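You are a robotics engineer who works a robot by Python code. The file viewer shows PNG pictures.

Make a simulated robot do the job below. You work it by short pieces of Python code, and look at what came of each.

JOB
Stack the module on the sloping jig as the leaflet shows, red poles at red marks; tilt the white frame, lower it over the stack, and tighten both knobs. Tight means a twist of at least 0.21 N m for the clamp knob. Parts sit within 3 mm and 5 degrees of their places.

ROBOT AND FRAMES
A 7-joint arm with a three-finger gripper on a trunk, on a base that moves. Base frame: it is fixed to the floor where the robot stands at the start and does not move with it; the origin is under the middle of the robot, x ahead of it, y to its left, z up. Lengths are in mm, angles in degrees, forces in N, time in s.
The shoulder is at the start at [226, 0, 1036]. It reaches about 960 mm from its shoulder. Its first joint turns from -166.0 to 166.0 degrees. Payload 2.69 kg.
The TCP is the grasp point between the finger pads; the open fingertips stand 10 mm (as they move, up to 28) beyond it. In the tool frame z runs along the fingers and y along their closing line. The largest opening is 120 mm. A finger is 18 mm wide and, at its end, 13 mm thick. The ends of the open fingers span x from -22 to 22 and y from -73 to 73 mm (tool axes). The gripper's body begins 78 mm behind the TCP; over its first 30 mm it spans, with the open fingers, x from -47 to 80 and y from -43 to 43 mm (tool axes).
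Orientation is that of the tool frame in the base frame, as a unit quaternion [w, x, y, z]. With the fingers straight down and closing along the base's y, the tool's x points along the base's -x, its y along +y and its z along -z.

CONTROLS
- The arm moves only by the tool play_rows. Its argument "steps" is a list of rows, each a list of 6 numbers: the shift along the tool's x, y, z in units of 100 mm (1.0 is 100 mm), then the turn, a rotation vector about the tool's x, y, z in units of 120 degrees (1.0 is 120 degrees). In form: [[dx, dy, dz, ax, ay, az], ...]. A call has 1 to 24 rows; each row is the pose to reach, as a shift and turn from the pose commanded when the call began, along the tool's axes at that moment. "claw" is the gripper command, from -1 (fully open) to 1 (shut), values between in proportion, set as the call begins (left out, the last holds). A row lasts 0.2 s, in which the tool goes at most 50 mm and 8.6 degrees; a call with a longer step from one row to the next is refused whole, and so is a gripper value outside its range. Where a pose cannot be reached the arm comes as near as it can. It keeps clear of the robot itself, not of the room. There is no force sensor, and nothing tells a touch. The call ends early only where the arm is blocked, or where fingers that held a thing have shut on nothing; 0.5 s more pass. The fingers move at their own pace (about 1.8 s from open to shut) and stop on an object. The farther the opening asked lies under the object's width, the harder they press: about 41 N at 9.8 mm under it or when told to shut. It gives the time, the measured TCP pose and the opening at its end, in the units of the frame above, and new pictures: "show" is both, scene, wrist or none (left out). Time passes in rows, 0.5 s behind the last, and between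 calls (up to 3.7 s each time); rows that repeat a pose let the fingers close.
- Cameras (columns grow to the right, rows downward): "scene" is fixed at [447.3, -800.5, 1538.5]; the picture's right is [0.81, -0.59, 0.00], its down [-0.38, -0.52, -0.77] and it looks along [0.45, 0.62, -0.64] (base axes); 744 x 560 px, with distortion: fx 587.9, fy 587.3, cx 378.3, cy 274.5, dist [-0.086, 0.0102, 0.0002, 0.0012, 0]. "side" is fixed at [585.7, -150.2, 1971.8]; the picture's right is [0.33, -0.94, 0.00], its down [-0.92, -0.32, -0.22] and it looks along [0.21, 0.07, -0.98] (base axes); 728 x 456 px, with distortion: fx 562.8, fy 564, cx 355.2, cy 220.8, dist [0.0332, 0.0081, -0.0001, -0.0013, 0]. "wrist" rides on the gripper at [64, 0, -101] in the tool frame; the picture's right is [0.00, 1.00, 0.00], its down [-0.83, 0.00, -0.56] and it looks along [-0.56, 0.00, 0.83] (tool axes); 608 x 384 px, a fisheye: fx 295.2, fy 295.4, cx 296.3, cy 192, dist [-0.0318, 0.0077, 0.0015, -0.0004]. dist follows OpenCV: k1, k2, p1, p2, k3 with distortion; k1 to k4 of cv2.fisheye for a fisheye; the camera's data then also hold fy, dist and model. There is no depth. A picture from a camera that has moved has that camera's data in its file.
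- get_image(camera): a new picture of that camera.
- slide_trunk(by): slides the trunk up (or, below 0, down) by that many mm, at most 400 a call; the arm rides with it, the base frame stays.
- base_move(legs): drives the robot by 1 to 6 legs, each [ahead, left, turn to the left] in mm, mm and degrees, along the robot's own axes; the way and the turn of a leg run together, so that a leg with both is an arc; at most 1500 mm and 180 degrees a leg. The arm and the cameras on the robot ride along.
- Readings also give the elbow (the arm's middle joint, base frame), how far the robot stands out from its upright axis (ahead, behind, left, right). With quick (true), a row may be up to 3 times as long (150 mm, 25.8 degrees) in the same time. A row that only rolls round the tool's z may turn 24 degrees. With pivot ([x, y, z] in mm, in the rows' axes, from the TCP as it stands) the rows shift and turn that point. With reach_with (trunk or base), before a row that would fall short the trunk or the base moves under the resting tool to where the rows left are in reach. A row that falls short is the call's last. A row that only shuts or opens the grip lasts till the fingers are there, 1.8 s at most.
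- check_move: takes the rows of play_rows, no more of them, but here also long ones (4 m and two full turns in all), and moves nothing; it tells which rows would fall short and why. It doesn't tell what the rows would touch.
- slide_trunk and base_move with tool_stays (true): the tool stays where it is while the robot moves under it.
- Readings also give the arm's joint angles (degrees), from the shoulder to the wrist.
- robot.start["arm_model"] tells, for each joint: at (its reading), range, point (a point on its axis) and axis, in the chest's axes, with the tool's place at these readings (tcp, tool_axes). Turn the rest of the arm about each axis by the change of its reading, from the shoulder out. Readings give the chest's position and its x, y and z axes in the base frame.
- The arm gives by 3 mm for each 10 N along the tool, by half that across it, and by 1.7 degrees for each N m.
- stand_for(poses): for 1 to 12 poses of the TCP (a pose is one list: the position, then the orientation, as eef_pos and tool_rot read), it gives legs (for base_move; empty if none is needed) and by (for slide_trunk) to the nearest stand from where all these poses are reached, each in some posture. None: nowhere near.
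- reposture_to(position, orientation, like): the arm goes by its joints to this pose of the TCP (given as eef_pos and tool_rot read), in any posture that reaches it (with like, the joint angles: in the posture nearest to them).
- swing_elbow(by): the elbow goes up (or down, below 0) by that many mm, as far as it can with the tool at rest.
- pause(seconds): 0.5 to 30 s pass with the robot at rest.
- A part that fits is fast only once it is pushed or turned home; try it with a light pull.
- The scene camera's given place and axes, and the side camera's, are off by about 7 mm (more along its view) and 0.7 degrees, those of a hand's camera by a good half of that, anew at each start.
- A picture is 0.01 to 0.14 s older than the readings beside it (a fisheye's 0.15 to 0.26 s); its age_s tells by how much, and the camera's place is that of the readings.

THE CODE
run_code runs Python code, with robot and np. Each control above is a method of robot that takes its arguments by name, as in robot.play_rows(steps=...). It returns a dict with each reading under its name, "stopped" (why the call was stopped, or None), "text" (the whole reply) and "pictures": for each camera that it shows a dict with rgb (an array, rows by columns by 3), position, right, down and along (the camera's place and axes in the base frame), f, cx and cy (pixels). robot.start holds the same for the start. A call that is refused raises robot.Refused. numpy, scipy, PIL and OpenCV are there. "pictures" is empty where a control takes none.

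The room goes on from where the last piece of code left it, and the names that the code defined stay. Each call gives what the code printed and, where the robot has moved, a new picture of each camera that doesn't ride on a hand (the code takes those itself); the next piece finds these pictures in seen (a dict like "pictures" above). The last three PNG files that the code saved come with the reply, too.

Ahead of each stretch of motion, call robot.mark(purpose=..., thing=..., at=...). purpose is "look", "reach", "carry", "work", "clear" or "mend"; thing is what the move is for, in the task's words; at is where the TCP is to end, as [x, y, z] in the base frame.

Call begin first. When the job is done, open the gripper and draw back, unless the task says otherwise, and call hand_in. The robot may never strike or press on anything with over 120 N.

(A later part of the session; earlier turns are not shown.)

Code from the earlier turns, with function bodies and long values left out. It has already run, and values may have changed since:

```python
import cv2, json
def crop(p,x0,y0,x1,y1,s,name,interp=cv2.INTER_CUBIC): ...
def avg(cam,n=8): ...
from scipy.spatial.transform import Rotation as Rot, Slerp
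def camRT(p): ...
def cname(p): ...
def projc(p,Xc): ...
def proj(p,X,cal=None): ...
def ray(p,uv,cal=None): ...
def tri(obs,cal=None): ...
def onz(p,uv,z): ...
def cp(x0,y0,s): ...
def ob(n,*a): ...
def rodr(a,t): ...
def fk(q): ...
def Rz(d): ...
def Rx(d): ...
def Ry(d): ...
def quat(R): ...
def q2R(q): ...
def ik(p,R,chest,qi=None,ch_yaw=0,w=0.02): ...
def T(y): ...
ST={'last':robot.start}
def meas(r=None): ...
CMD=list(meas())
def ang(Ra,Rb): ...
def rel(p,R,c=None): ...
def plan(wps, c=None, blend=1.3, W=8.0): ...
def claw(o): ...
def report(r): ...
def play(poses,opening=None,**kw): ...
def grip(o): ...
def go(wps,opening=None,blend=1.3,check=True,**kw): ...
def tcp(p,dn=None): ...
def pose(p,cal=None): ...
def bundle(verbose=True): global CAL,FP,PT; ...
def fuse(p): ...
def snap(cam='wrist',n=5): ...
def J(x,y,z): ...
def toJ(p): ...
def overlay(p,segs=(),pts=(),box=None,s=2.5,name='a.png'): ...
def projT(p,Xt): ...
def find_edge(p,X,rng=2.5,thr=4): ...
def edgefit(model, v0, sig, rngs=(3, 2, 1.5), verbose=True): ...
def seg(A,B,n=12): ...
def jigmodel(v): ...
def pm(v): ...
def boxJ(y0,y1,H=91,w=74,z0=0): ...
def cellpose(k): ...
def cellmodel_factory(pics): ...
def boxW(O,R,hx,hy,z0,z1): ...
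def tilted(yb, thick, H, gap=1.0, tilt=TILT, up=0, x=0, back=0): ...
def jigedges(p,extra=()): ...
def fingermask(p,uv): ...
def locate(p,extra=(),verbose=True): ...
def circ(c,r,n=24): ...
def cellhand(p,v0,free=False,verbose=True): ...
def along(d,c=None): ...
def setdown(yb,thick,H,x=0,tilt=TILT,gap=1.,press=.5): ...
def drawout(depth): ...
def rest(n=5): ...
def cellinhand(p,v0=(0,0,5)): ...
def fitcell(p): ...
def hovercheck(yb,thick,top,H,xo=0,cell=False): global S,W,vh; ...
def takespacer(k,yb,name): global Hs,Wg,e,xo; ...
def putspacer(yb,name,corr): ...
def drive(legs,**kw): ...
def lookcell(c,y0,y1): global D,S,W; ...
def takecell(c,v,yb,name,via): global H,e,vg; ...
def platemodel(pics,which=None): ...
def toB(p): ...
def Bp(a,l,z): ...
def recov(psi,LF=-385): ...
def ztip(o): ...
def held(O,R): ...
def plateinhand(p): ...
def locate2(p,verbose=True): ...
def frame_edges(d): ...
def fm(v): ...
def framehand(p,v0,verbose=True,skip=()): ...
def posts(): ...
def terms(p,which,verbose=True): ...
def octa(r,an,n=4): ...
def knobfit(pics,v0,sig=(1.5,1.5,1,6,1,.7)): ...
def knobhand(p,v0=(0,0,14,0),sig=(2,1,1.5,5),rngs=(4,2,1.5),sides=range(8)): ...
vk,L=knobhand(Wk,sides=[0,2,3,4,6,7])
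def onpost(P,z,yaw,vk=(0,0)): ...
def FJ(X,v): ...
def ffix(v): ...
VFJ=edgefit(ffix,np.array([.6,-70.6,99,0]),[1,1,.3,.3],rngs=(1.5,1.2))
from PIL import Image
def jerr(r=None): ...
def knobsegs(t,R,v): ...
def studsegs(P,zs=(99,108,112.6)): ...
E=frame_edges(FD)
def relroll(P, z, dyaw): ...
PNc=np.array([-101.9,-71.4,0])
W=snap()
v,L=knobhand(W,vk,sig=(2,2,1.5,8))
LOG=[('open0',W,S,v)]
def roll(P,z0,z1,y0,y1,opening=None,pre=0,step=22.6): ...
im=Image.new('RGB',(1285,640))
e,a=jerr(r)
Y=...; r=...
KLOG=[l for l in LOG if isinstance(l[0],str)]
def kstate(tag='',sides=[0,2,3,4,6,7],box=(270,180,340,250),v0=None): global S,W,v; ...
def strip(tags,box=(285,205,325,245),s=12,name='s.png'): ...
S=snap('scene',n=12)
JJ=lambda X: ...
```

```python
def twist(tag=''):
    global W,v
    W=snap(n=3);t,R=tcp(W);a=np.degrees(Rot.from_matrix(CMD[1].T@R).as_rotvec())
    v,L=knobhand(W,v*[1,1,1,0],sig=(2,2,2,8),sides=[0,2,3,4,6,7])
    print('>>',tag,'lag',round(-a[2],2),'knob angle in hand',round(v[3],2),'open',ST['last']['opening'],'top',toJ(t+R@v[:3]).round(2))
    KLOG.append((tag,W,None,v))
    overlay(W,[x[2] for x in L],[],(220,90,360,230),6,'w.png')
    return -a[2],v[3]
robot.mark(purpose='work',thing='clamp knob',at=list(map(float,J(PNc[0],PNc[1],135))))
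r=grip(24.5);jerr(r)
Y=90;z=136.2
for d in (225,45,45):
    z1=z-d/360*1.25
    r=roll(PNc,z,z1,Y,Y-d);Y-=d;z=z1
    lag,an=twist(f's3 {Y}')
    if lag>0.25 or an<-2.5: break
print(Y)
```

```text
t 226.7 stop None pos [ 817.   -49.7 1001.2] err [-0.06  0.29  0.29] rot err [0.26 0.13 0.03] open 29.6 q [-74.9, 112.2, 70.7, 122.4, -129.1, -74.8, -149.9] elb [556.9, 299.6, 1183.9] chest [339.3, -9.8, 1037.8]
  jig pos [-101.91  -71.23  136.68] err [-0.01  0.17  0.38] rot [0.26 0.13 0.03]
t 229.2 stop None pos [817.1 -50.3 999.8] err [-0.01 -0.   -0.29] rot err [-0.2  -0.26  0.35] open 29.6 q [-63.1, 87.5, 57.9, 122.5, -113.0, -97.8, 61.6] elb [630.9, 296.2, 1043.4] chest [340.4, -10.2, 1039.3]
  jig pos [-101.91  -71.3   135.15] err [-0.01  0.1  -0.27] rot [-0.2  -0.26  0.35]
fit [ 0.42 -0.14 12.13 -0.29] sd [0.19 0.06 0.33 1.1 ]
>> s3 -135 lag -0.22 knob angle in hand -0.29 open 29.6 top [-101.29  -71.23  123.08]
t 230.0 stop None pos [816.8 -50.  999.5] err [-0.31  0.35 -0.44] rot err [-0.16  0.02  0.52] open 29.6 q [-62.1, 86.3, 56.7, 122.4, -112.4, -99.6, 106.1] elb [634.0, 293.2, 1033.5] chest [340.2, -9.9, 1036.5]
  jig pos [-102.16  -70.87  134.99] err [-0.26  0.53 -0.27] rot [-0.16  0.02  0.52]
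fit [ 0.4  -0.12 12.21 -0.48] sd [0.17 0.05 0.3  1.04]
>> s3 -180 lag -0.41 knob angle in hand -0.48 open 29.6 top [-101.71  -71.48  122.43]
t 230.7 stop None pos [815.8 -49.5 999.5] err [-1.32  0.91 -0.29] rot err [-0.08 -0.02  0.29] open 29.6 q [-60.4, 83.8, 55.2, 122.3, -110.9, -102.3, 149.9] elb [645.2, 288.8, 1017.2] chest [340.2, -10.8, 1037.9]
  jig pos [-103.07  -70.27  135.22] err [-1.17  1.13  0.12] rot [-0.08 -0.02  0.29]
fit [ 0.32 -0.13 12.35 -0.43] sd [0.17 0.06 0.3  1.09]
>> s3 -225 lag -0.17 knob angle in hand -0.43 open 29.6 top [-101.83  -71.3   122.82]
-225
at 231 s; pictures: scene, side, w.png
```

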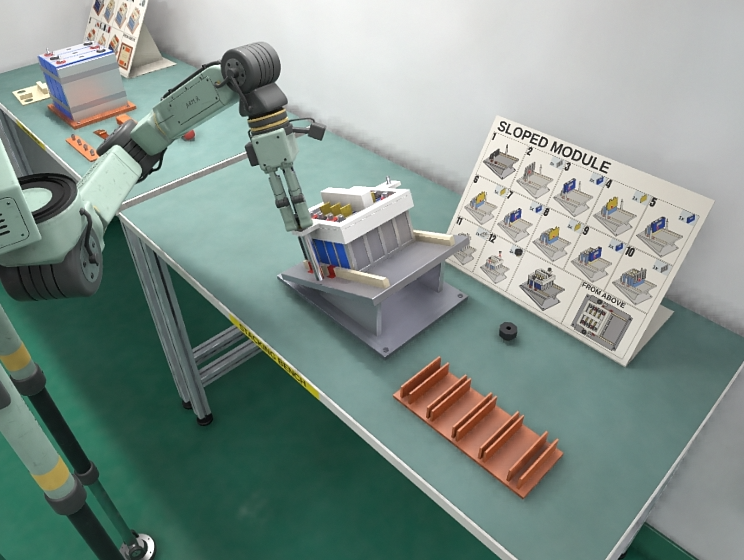

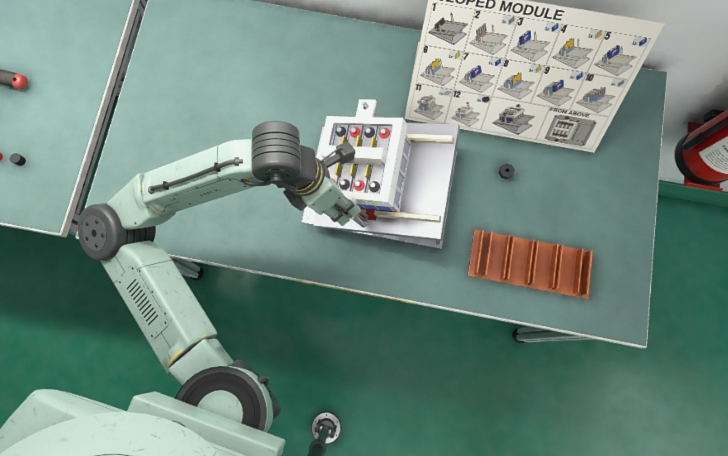

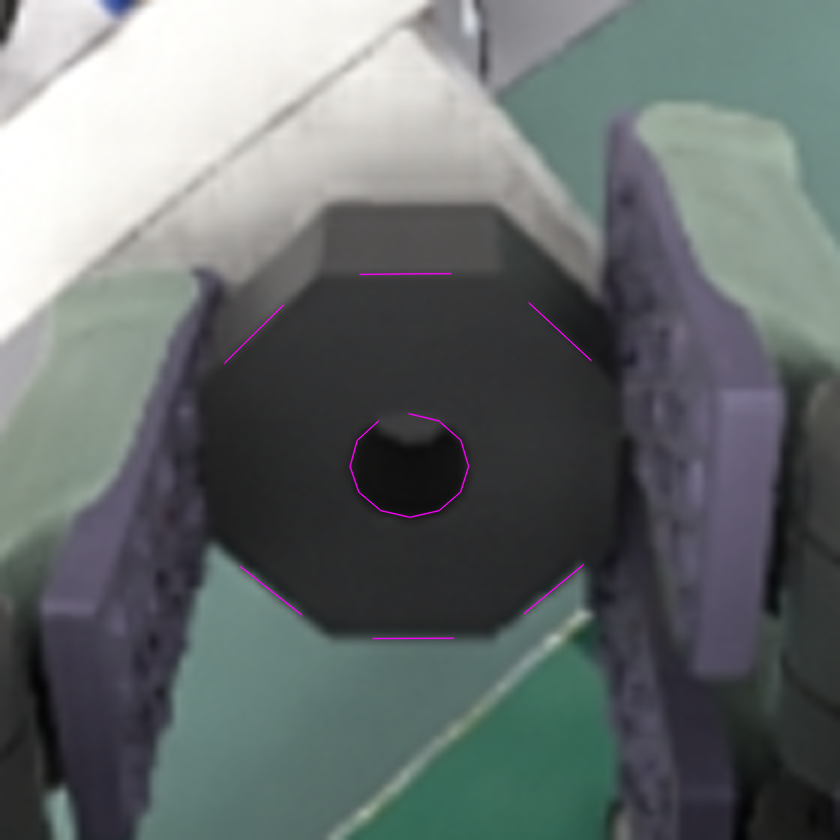

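```python
robot.mark(purpose='reach',thing='clamp knob',at=list(map(float,J(PNc[0],PNc[1],135))))
r=roll(PNc,135,135,Y,90,opening=42,pre=2);Y=90
kstate('open3',sides=range(8),v0=v)
assert abs(v[3])<5 and np.hypot(*v[:2])<1.5
robot.mark(purpose='work',thing='clamp knob',at=list(map(float,J(PNc[0],PNc[1],134.2))))
r=grip(24.5);jerr(r);z=135
for d in (45,)*7:
    z1=z-d/360*1.25
    r=roll(PNc,z,z1,Y,Y-d);Y-=d;z=z1
    lag,an=twist(f's4 {Y}')
    if lag>0.1 or an<-1.8: break
print(Y)
strip(['open1','open2','open3'])
```

```text
t 234.8 stop None pos [816.9 -48.8 999.5] err [-0.23  1.64 -0.19] rot err [ 0.08 -0.03  0.16] open 41.7 q [-74.2, 110.4, 69.8, 122.5, -127.8, -76.4, -151.3] elb [561.9, 304.7, 1174.3] chest [340.5, -11.5, 1036.3]
  jig pos [-101.87  -69.78  135.41] err [0.03 1.62 0.41] rot [ 0.08 -0.03  0.16]
fit [-0.26 -1.33 12.4  -1.3 ] sd [0.17 0.04 0.28 0.97]
open3 tcp [-101.99  -70.59  135.5 ] knob top [-100.62  -70.32  123.1 ] angle -1.3
t 235.6 stop None pos [816.1 -48.8 999.3] err [-1.03  1.64 -0.39] rot err [ 0.27 -0.02  0.03] open 29.5 q [-74.2, 110.4, 69.9, 122.5, -127.6, -76.3, -151.3] elb [565.7, 299.6, 1172.0] chest [340.8, -11.5, 1036.2]
  jig pos [-102.66  -69.59  135.27] err [-0.76  1.81  0.27] rot [ 0.27 -0.02  0.03]
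t 236.7 stop None pos [816.6 -48.9 999.2] err [-0.54  1.6  -0.35] rot err [0.09 0.01 0.  ] open 29.5 q [-69.6, 100.1, 65.0, 122.3, -120.6, -85.6, -112.4] elb [594.1, 309.4, 1113.8] chest [340.8, -11.6, 1036.2]
  jig pos [-102.19  -69.72  135.11] err [-0.29  1.68  0.27] rot [0.09 0.01 0.  ]
fit [ 0.13 -0.15 12.58  0.48] sd [0.18 0.05 0.33 1.14]
>> s4 45 lag 0.04 knob angle in hand 0.48 open 29.5 top [-101.78  -70.81  122.69]
t 237.7 stop None pos [817.4 -50.5 999.1] err [ 0.26  0.05 -0.3 ] rot err [ 0.19 -0.29  0.33] open 29.5 q [-65.8, 92.5, 60.8, 122.4, -115.7, -92.9, -71.2] elb [616.3, 303.3, 1068.7] chest [341.0, -9.6, 1036.8]
  jig pos [-101.64  -71.28  134.41] err [ 0.26  0.12 -0.28] rot [ 0.19 -0.29  0.33]
fit [-0.09 -0.21 13.03  0.56] sd [0.2  0.05 0.35 1.21]
>> s4 0 lag -0.2 knob angle in hand 0.56 open 29.5 top [-101.78  -71.53  121.48]
t 238.5 stop None pos [817.4 -50.9 999.1] err [ 0.25 -0.29 -0.16] rot err [ 0.13 -0.16  0.08] open 29.5 q [-62.1, 86.5, 56.9, 122.3, -112.3, -99.3, -29.3] elb [636.6, 295.9, 1032.3] chest [341.0, -9.4, 1036.1]
  jig pos [-101.7   -71.65  134.27] err [ 0.2  -0.25 -0.26] rot [ 0.13 -0.16  0.08]
fit [ 0.04 -0.18 12.67  0.37] sd [0.2  0.06 0.36 1.34]
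>> s4 -45 lag 0.03 knob angle in hand 0.37 open 29.5 top [-101.7   -71.92  121.76]
t 239.4 stop None pos [816.3 -51.3 999. ] err [-0.86 -0.64 -0.11] rot err [ 0.02 -0.13  0.63] open 29.5 q [-62.1, 86.6, 57.1, 122.3, -112.3, -99.2, 16.2] elb [637.1, 293.4, 1034.3] chest [340.7, -10.8, 1037.3]
  jig pos [-102.85  -71.82  134.1 ] err [-0.95 -0.42 -0.28] rot [ 0.02 -0.13  0.63]
fit [ 0.15 -0.14 12.48  0.5 ] sd [0.18 0.05 0.33 1.17]
>> s4 -90 lag -0.47 knob angle in hand 0.5 open 29.5 top [-101.93  -71.99  122.26]
t 240.2 stop None pos [815.8 -51.3 998.8] err [-1.37 -0.58 -0.16] rot err [-0.03 -0.07  0.51] open 29.5 q [-62.4, 86.9, 57.4, 122.4, -112.5, -98.8, 61.3] elb [637.4, 291.0, 1038.3] chest [340.8, -10.8, 1037.8]
  jig pos [-103.34  -71.68  133.94] err [-1.44 -0.28 -0.28] rot [-0.03 -0.07  0.51]
fit [ 0.29 -0.17 12.21  0.12] sd [0.2  0.06 0.35 1.27]
>> s4 -135 lag -0.36 knob angle in hand 0.12 open 29.5 top [-102.28  -71.25  122.11]
t 241.1 stop None pos [816.2 -49.7 998.6] err [-0.98  1.07 -0.22] rot err [-0.28 -0.08  0.38] open 29.5 q [-62.4, 86.8, 57.3, 122.4, -112.5, -98.8, 106.1] elb [636.2, 291.8, 1035.3] chest [340.6, -10.8, 1037.2]
  jig pos [-102.7   -70.19  134.29] err [-0.8   1.21  0.23] rot [-0.28 -0.08  0.38]
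fit [ 0.08 -0.08 12.52 -0.38] sd [0.18 0.06 0.33 1.08]
>> s4 -180 lag -0.23 knob angle in hand -0.38 open 29.5 top [-101.2   -70.99  121.24]
t 242.1 stop None pos [816.3 -49.4 998.3] err [-0.89  1.43 -0.37] rot err [-0.32 -0.04  0.14] open 29.5 q [-60.6, 84.5, 55.4, 122.3, -111.3, -101.8, 149.8] elb [641.7, 289.3, 1022.1] chest [340.2, -9.3, 1035.0]
  jig pos [-102.56  -69.82  134.11] err [-0.66  1.58  0.2 ] rot [-0.32 -0.04  0.14]
fit [ 0.18 -0.12 12.34  0.49] sd [0.17 0.06 0.32 1.1 ]
>> s4 -225 lag -0.09 knob angle in hand 0.49 open 29.5 top [-101.03  -70.75  121.39]
-225
at 242 s; pictures: scene, side, w.png, s.png
```

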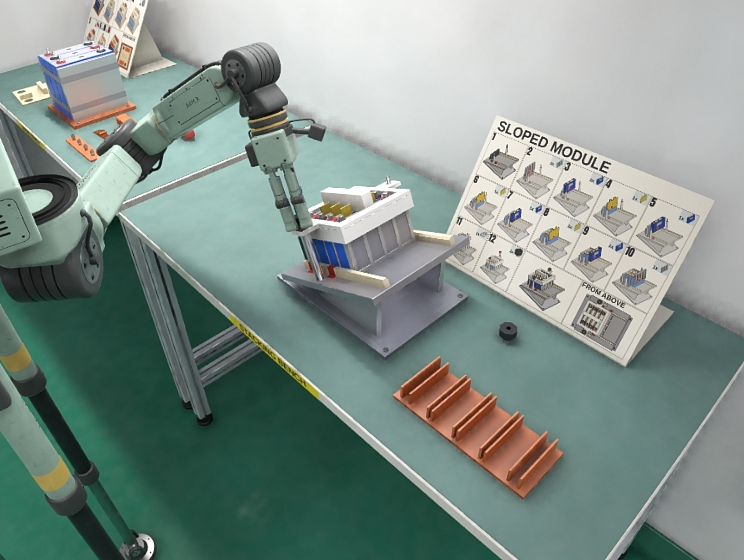

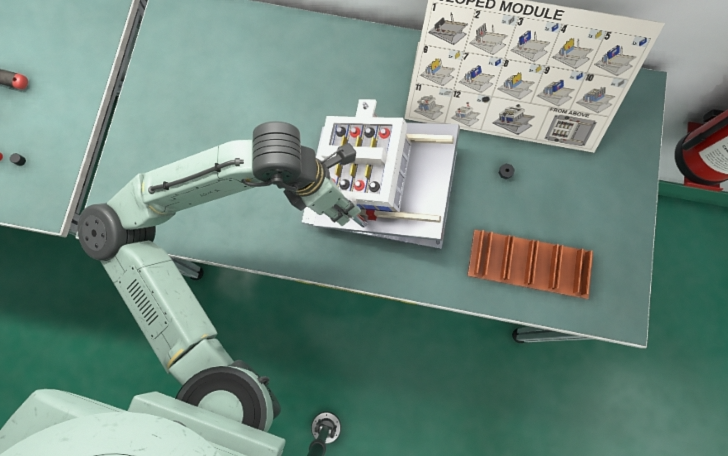

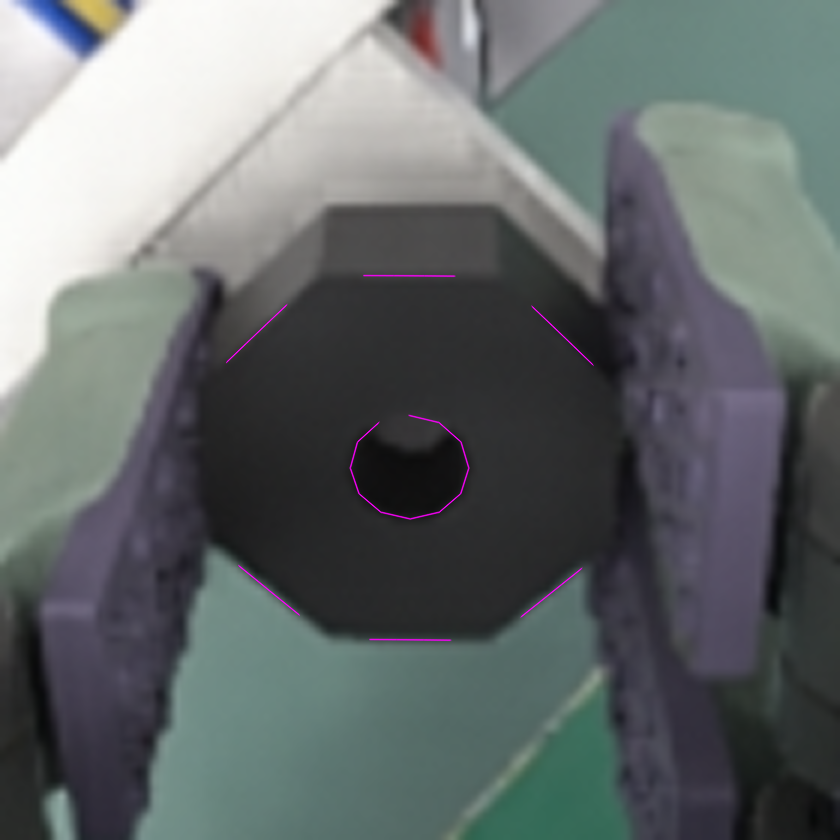

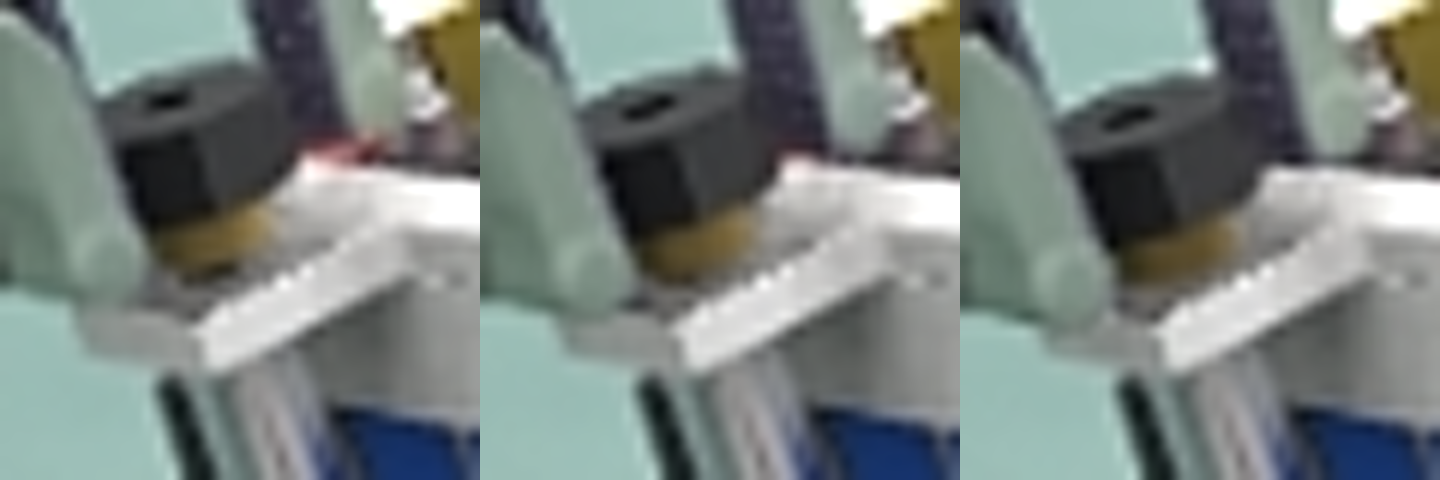

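```python
robot.mark(purpose='reach',thing='clamp knob',at=list(map(float,J(PNc[0],PNc[1],134))))
r=roll(PNc,134,134,Y,90,opening=42,pre=2);Y=90
kstate('open4',sides=range(8),v0=v)
assert abs(v[3])<5 and np.hypot(*v[:2])<1.8
robot.mark(purpose='work',thing='clamp knob',at=list(map(float,J(PNc[0],PNc[1],133.4))))
r=grip(24.5);jerr(r);z=134
for d in (45,)*7:
    z1=z-d/360*1.25
    r=roll(PNc,z,z1,Y,Y-d);Y-=d;z=z1
    lag,an=twist(f's5 {Y}')
    if lag>0.2 or an<-1.8: break
print(Y)
strip(['open2','open3','open4'])
```

```text
t 246.3 stop None pos [816.  -51.2 998.4] err [-1.18 -0.4  -0.36] rot err [-0.1   0.13  0.2 ] open 42.2 q [-74.2, 110.7, 70.6, 122.5, -127.9, -75.7, -150.7] elb [564.0, 299.2, 1173.6] chest [340.9, -9.4, 1036.8]
  jig pos [-103.13  -71.48  133.59] err [-1.23 -0.08 -0.41] rot [-0.1   0.13  0.2 ]
fit [ 0.46  0.22 12.26  0.09] sd [0.15 0.04 0.26 0.93]
open4 tcp [-101.82  -71.28  133.69] knob top [-102.05  -71.77  121.43] angle 0.09
t 247.0 stop None pos [815.7 -51.2 998.4] err [-1.48 -0.4  -0.36] rot err [-0.17  0.19  0.11] open 29.5 q [-74.2, 110.7, 70.6, 122.4, -128.0, -75.8, -150.7] elb [564.0, 299.2, 1173.6] chest [340.8, -9.5, 1036.8]
  jig pos [-103.43  -71.43  133.6 ] err [-1.53 -0.03 -0.4 ] rot [-0.17  0.19  0.11]
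t 247.9 stop None pos [816.4 -51.4 998.5] err [-0.79 -0.55 -0.11] rot err [-0.02 -0.1   0.42] open 29.5 q [-69.9, 100.4, 65.6, 122.5, -120.6, -84.9, -111.9] elb [592.5, 306.6, 1119.1] chest [341.1, -9.7, 1036.8]
  jig pos [-102.77  -71.75  133.59] err [-0.87 -0.35 -0.26] rot [-0.02 -0.1   0.42]
fit [ 0.46 -0.18 12.2   0.16] sd [0.19 0.06 0.34 1.14]
>> s5 45 lag -0.27 knob angle in hand 0.16 open 29.5 top [-102.02  -71.7   121.23]
t 248.7 stop None pos [818.1 -50.6 997.9] err [ 0.9   0.31 -0.57] rot err [ 0.16 -0.13  0.55] open 29.5 q [-66.2, 93.4, 61.5, 122.4, -116.2, -91.9, -70.6] elb [611.7, 303.9, 1070.3] chest [341.2, -11.3, 1037.1]
  jig pos [-100.96  -71.04  133.22] err [ 0.94  0.36 -0.47] rot [ 0.16 -0.13  0.55]
fit [ 0.3  -0.2  12.6  -0.19] sd [0.19 0.06 0.34 1.16]
>> s5 0 lag -0.39 knob angle in hand -0.19 open 29.5 top [-100.73  -71.32  120.61]
t 249.5 stop None pos [817.5 -52.3 998.7] err [ 0.29 -1.34  0.38] rot err [ 0.   -0.29  0.49] open 29.5 q [-62.3, 86.6, 57.2, 122.4, -112.2, -98.9, -28.8] elb [634.4, 297.3, 1035.0] chest [341.0, -11.7, 1037.5]
  jig pos [-101.82  -72.81  133.4 ] err [ 0.08 -1.41 -0.13] rot [ 0.   -0.29  0.49]
fit [ 0.41 -0.19 12.4  -0.71] sd [0.19 0.06 0.33 1.18]
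>> s5 -45 lag -0.33 knob angle in hand -0.71 open 29.5 top [-102.06  -72.04  121.21]
t 250.2 stop None pos [815.8 -51.7 998.6] err [-1.42 -0.68  0.42] rot err [-0.   -0.46  0.38] open 29.5 q [-62.5, 86.8, 57.6, 122.5, -112.5, -98.3, 16.2] elb [633.5, 297.4, 1037.9] chest [340.1, -11.1, 1036.9]
  jig pos [-103.4   -71.98  133.61] err [-1.5  -0.58  0.23] rot [-0.   -0.46  0.38]
fit [ 0.4  -0.16 12.38 -0.29] sd [0.19 0.06 0.35 1.15]
>> s5 -90 lag -0.27 knob angle in hand -0.29 open 29.5 top [-101.64  -71.18  120.45]
t 251.1 stop None pos [815.3 -51.5 999. ] err [-1.92 -0.43  0.97] rot err [-0.16 -0.34  0.23] open 29.5 q [-62.6, 86.7, 57.7, 122.6, -112.4, -98.3, 61.1] elb [633.7, 296.2, 1036.3] chest [340.6, -10.6, 1038.2]
  jig pos [-103.87  -71.87  134.08] err [-1.97 -0.47  0.86] rot [-0.16 -0.34  0.23]
fit [ 0.48 -0.13 12.25 -0.64] sd [0.21 0.06 0.36 1.28]
>> s5 -135 lag -0.08 knob angle in hand -0.64 open 29.5 top [-102.71  -71.24  121.17]
t 252.0 stop None pos [814.9 -51.  998.6] err [-2.33  0.13  0.72] rot err [-0.39 -0.05  0.16] open 29.5 q [-62.9, 87.3, 58.2, 122.7, -112.7, -97.8, 106.3] elb [632.1, 299.2, 1040.9] chest [340.7, -10.5, 1038.6]
  jig pos [-104.19  -71.2   133.9 ] err [-2.29  0.2   0.84] rot [-0.39 -0.05  0.16]
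fit [ 0.51 -0.13 12.22 -0.18] sd [0.17 0.05 0.3  1.02]
>> s5 -180 lag -0.06 knob angle in hand -0.18 open 29.5 top [-102.73  -71.18  120.95]
t 252.9 stop None pos [815.9 -50.6 998.6] err [-1.34  0.58  0.86] rot err [-0.11 -0.21  0.  ] open 29.5 q [-60.9, 84.7, 56.1, 122.4, -111.2, -101.3, 149.9] elb [644.2, 287.5, 1021.2] chest [339.4, -10.0, 1036.6]
  jig pos [-103.14  -70.98  133.99] err [-1.24  0.42  1.08] rot [-0.11 -0.21  0.  ]
fit [ 0.48 -0.14 12.23 -0.21] sd [0.17 0.06 0.32 1.1 ]
>> s5 -225 lag 0.11 knob angle in hand -0.21 open 29.5 top [-101.69  -71.43  121.08]
-225
at 253 s; pictures: scene, side, w.png, s.png
```

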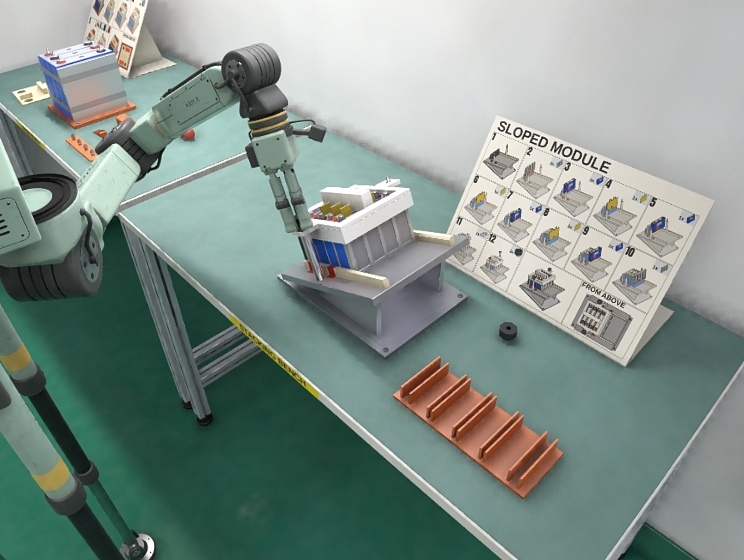

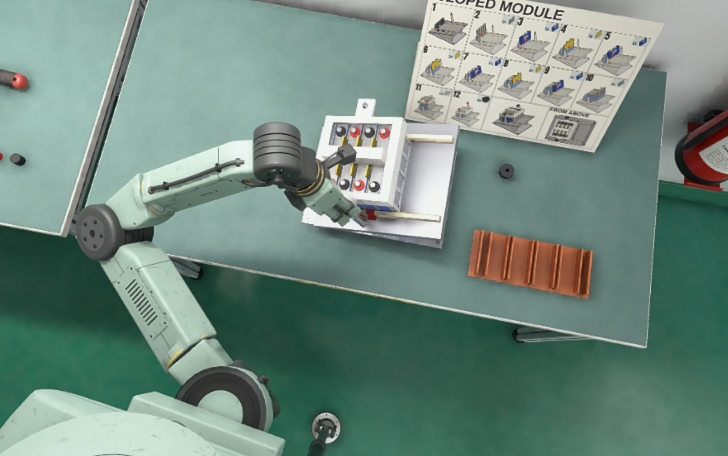

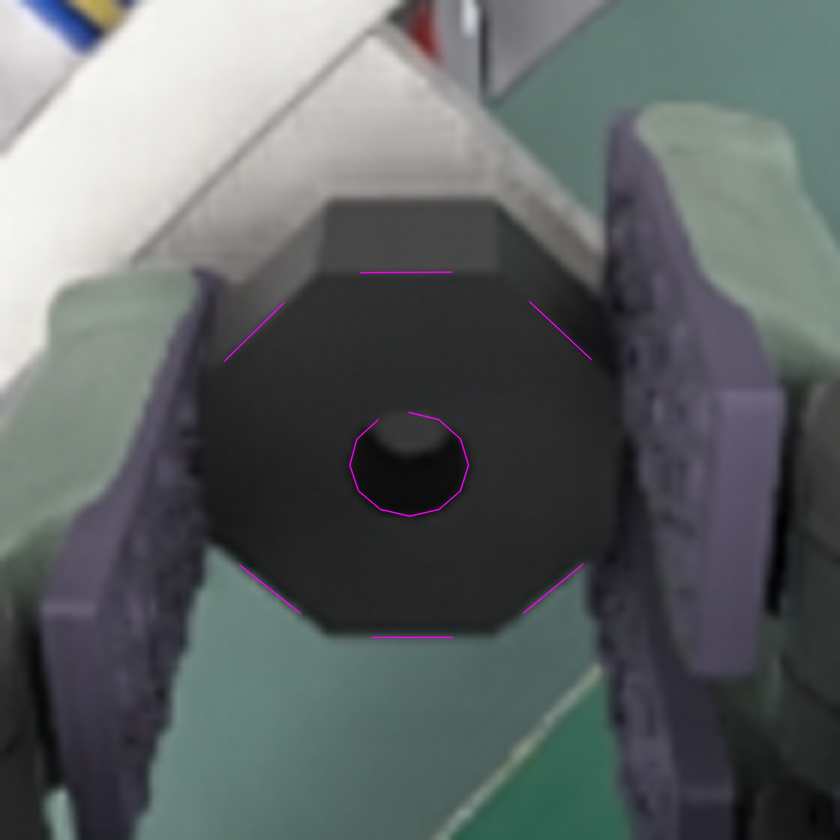

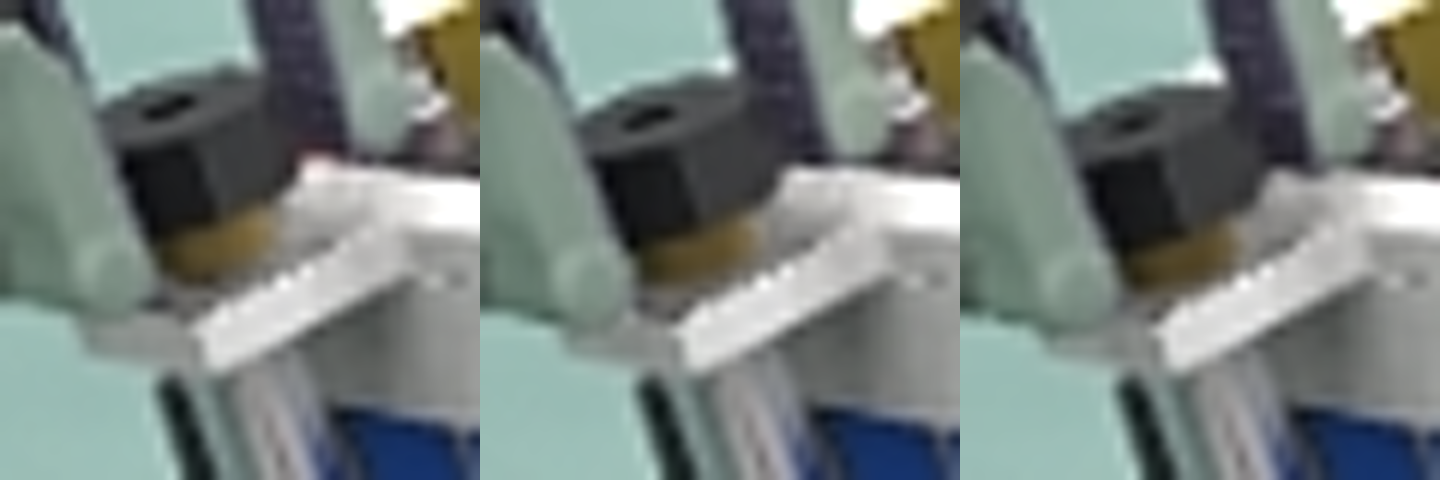

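```python
S=snap('scene',n=12);D=snap('side',n=12);KLOG.append(('now',W,S,v))
strip(['open4','now'],box=(285,165,425,285),s=5,name='a.png')
strip(['open4','now'],box=(365,168,425,228),s=12,name='b.png')
w4=[l for l in KLOG if l[0]=='s4 -225'][0][1]
Image.fromarray(np.vstack([w4['rgb'],W['rgb']])).resize((1216,1536),Image.LANCZOS).save('c.png')
```

```text
at 253 s; pictures: a.png, b.png, c.png
```

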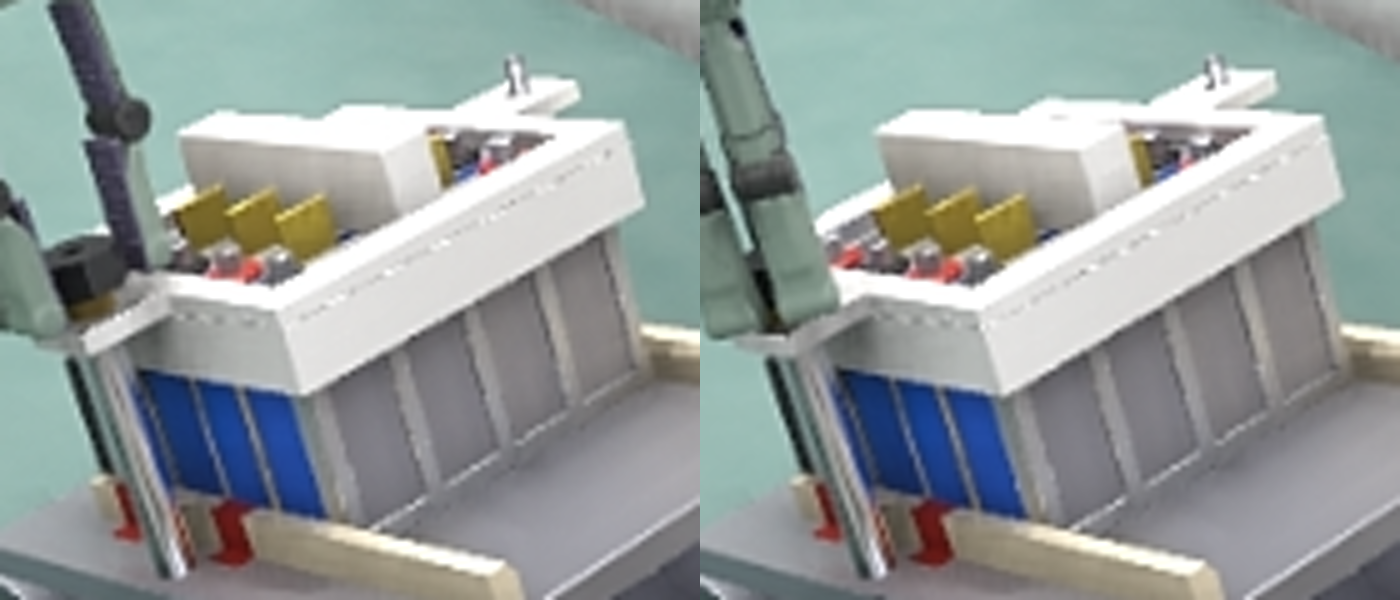

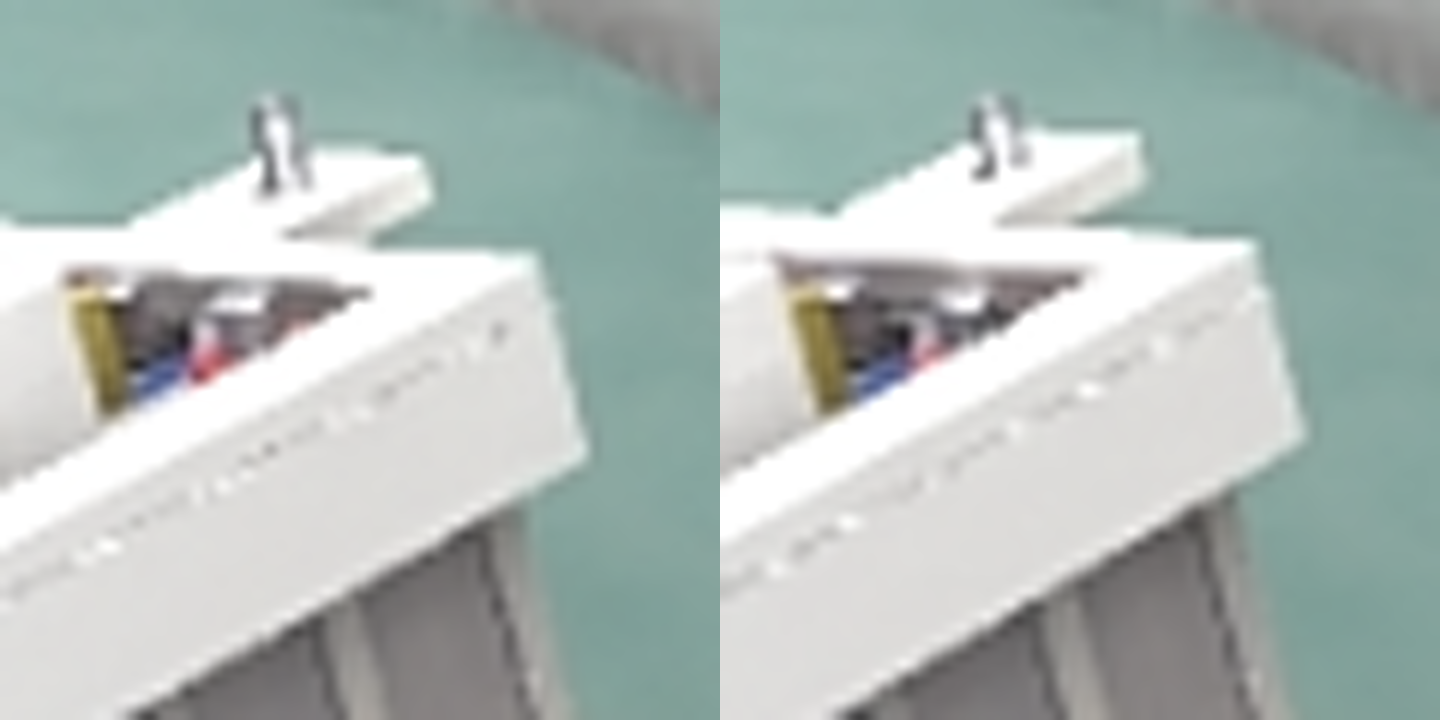

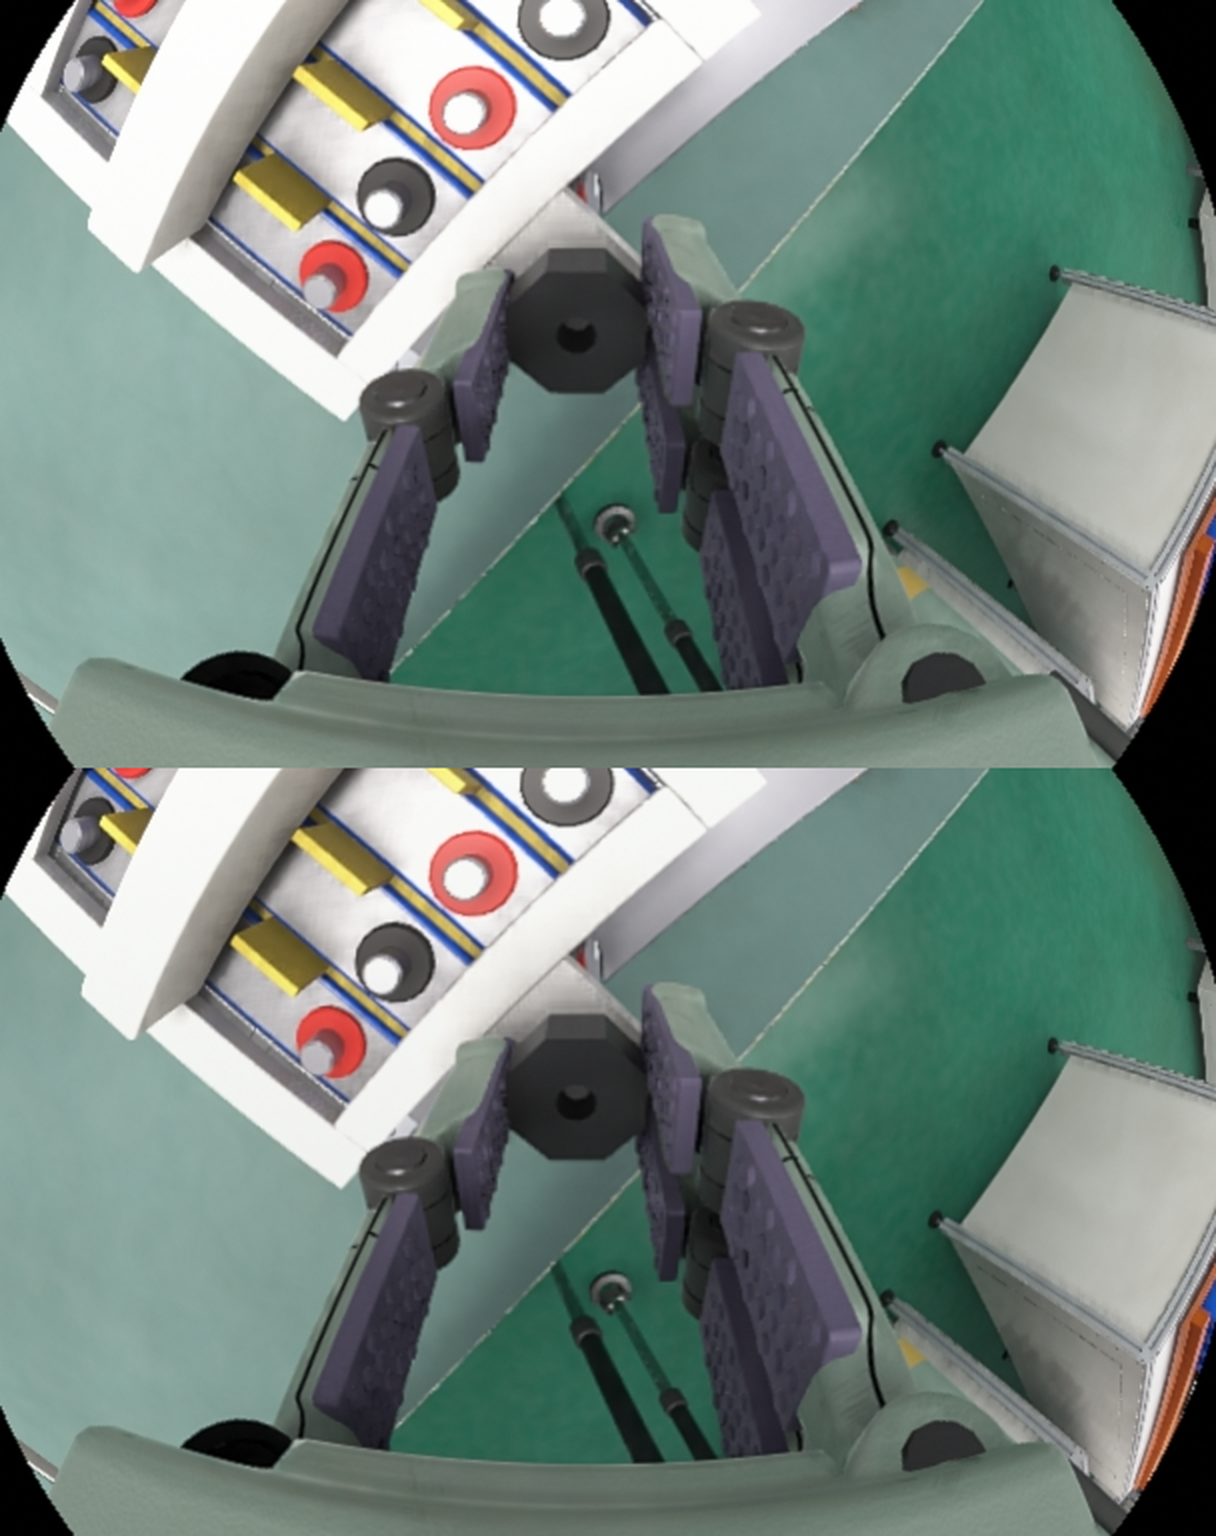

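```python
G={l[0]:l[1] for l in KLOG}
rows=[]
for y in (45,0,-45,-90,-135,-180):
    rows.append(np.hstack([G[f's4 {y}']['rgb'],G[f's5 {y}']['rgb']]))
Image.fromarray(np.vstack(rows[:3])).save('a.png');Image.fromarray(np.vstack(rows[3:])).save('b.png')
strip(['open0','open3','open4'],box=(365,168,405,208),s=12,name='c.png')
```

```text
at 253 s; pictures: a.png, b.png, c.png
```

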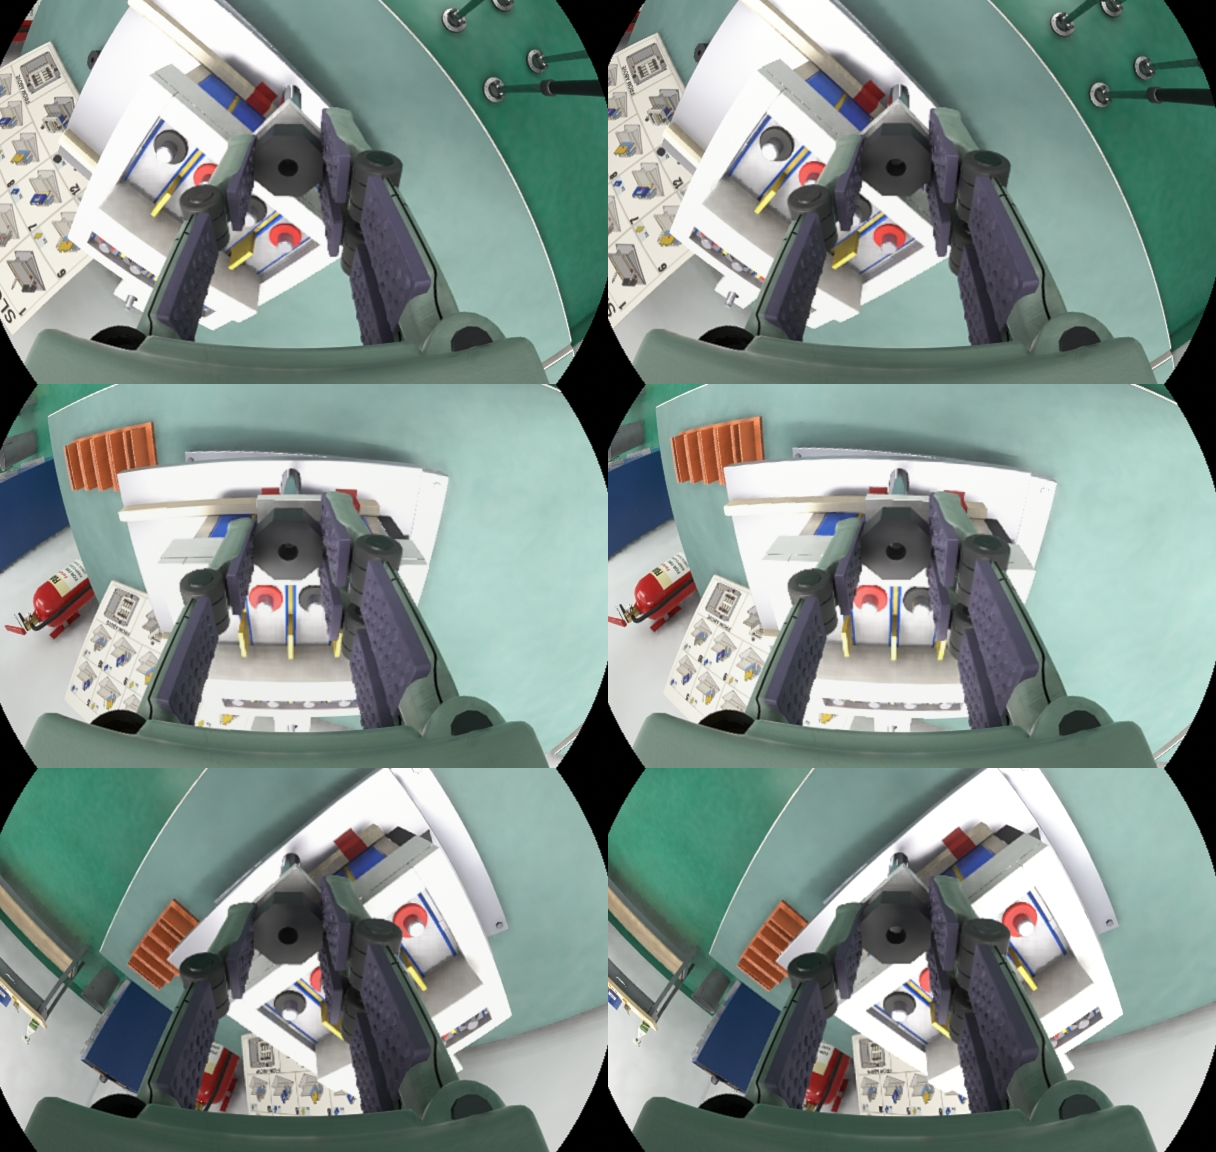

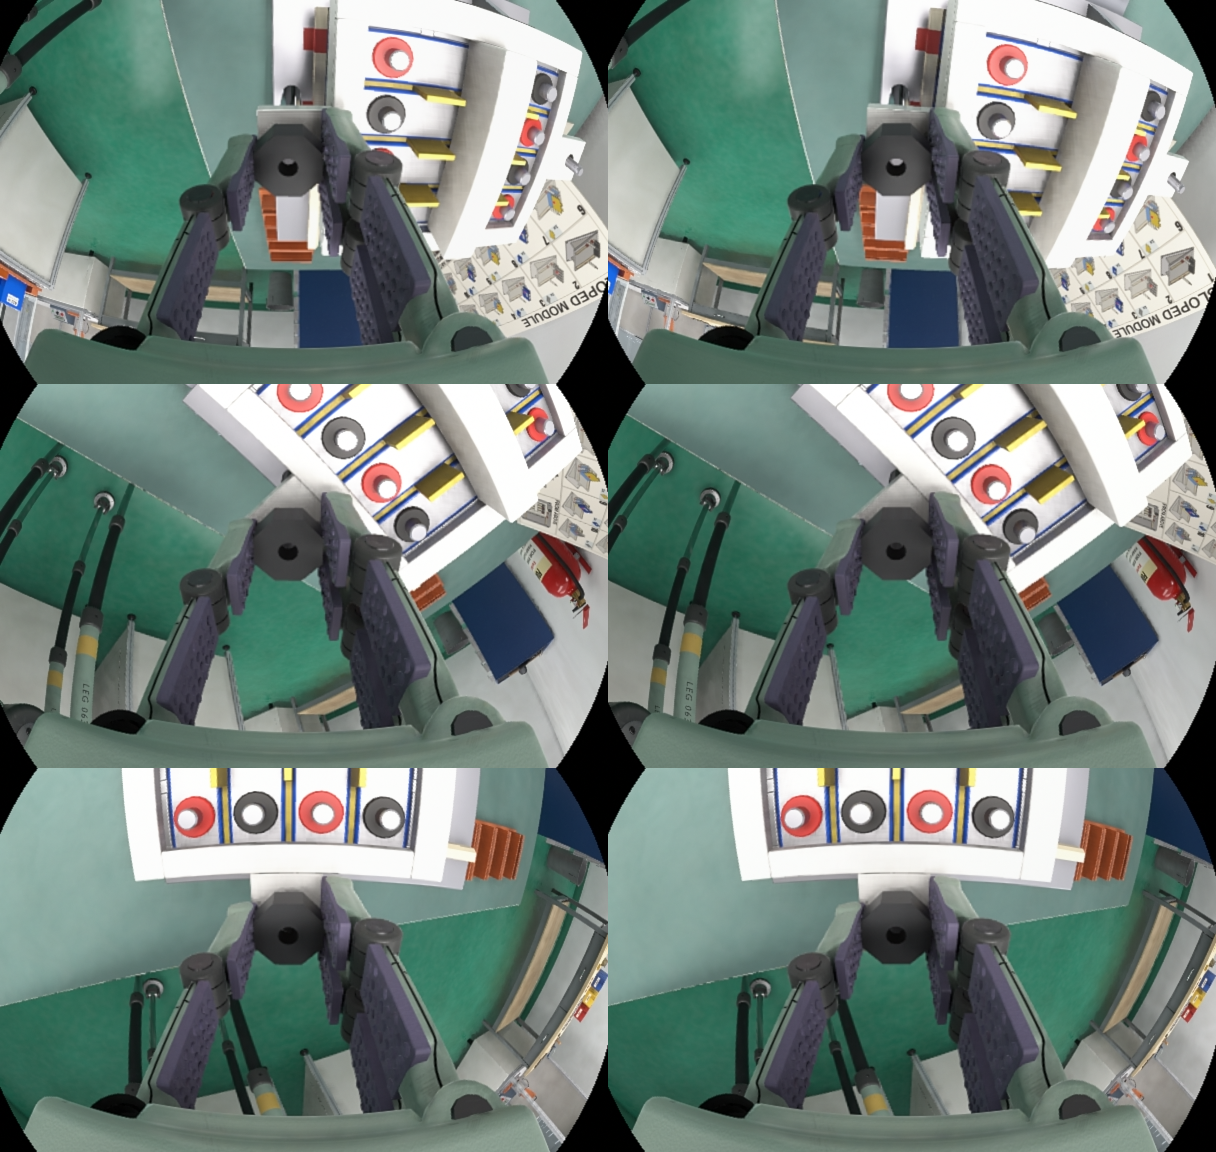

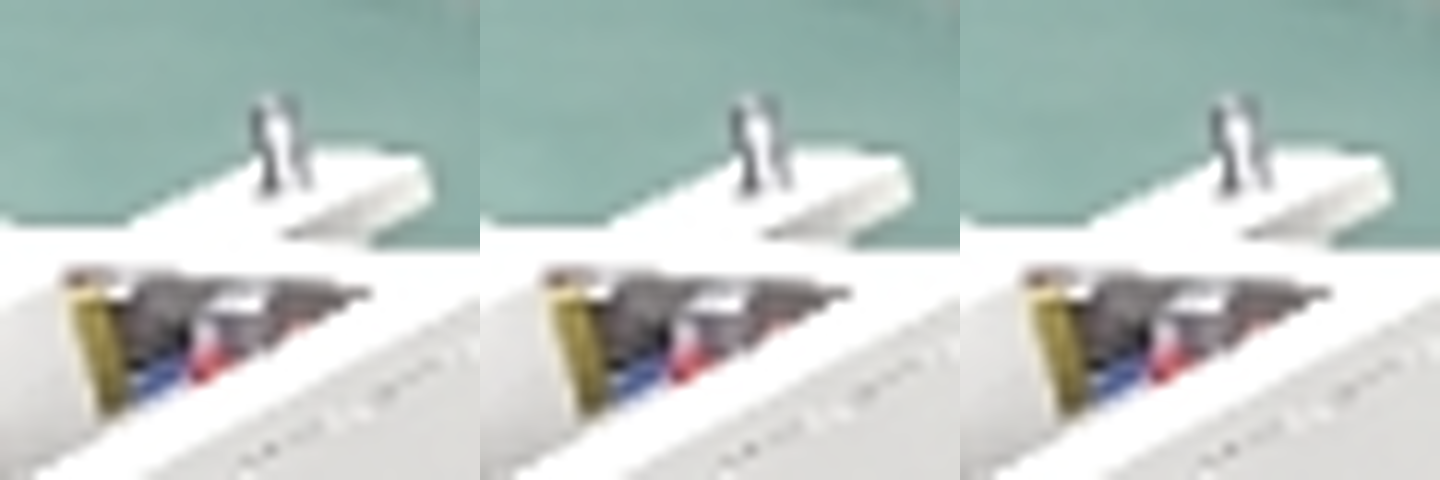

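```python
def zo(p,X,h=30,s=6):
    c=proj(p,np.array([X]))[0].round().astype(int);im=np.pad(p['rgb'],((50,50),(50,50),(0,0)))
    return cv2.resize(np.ascontiguousarray(im[c[1]+50-h:c[1]+50+h,c[0]+50-h:c[0]+50+h]),None,fx=s,fy=s,interpolation=cv2.INTER_CUBIC)
it=[(45,J(80,-71,100)),(0,J(70,-71,100)),(-45,J(60,-30,100)),(-90,J(80,-71,100))]
Image.fromarray(np.vstack([np.hstack([zo(G[f'{s} {y}'],X) for y,X in it]) for s in('s4','s5')])).save('a.png')
it=[(-135,J(52,-115,100)),(-225,J(52,-25,100))]
Image.fromarray(np.vstack([np.hstack([zo(G[f'{s} {y}'],X,40,6) for y,X in it]) for s in('s4','s5')])).save('b.png')
```

```text
at 253 s; pictures: a.png, b.png
```

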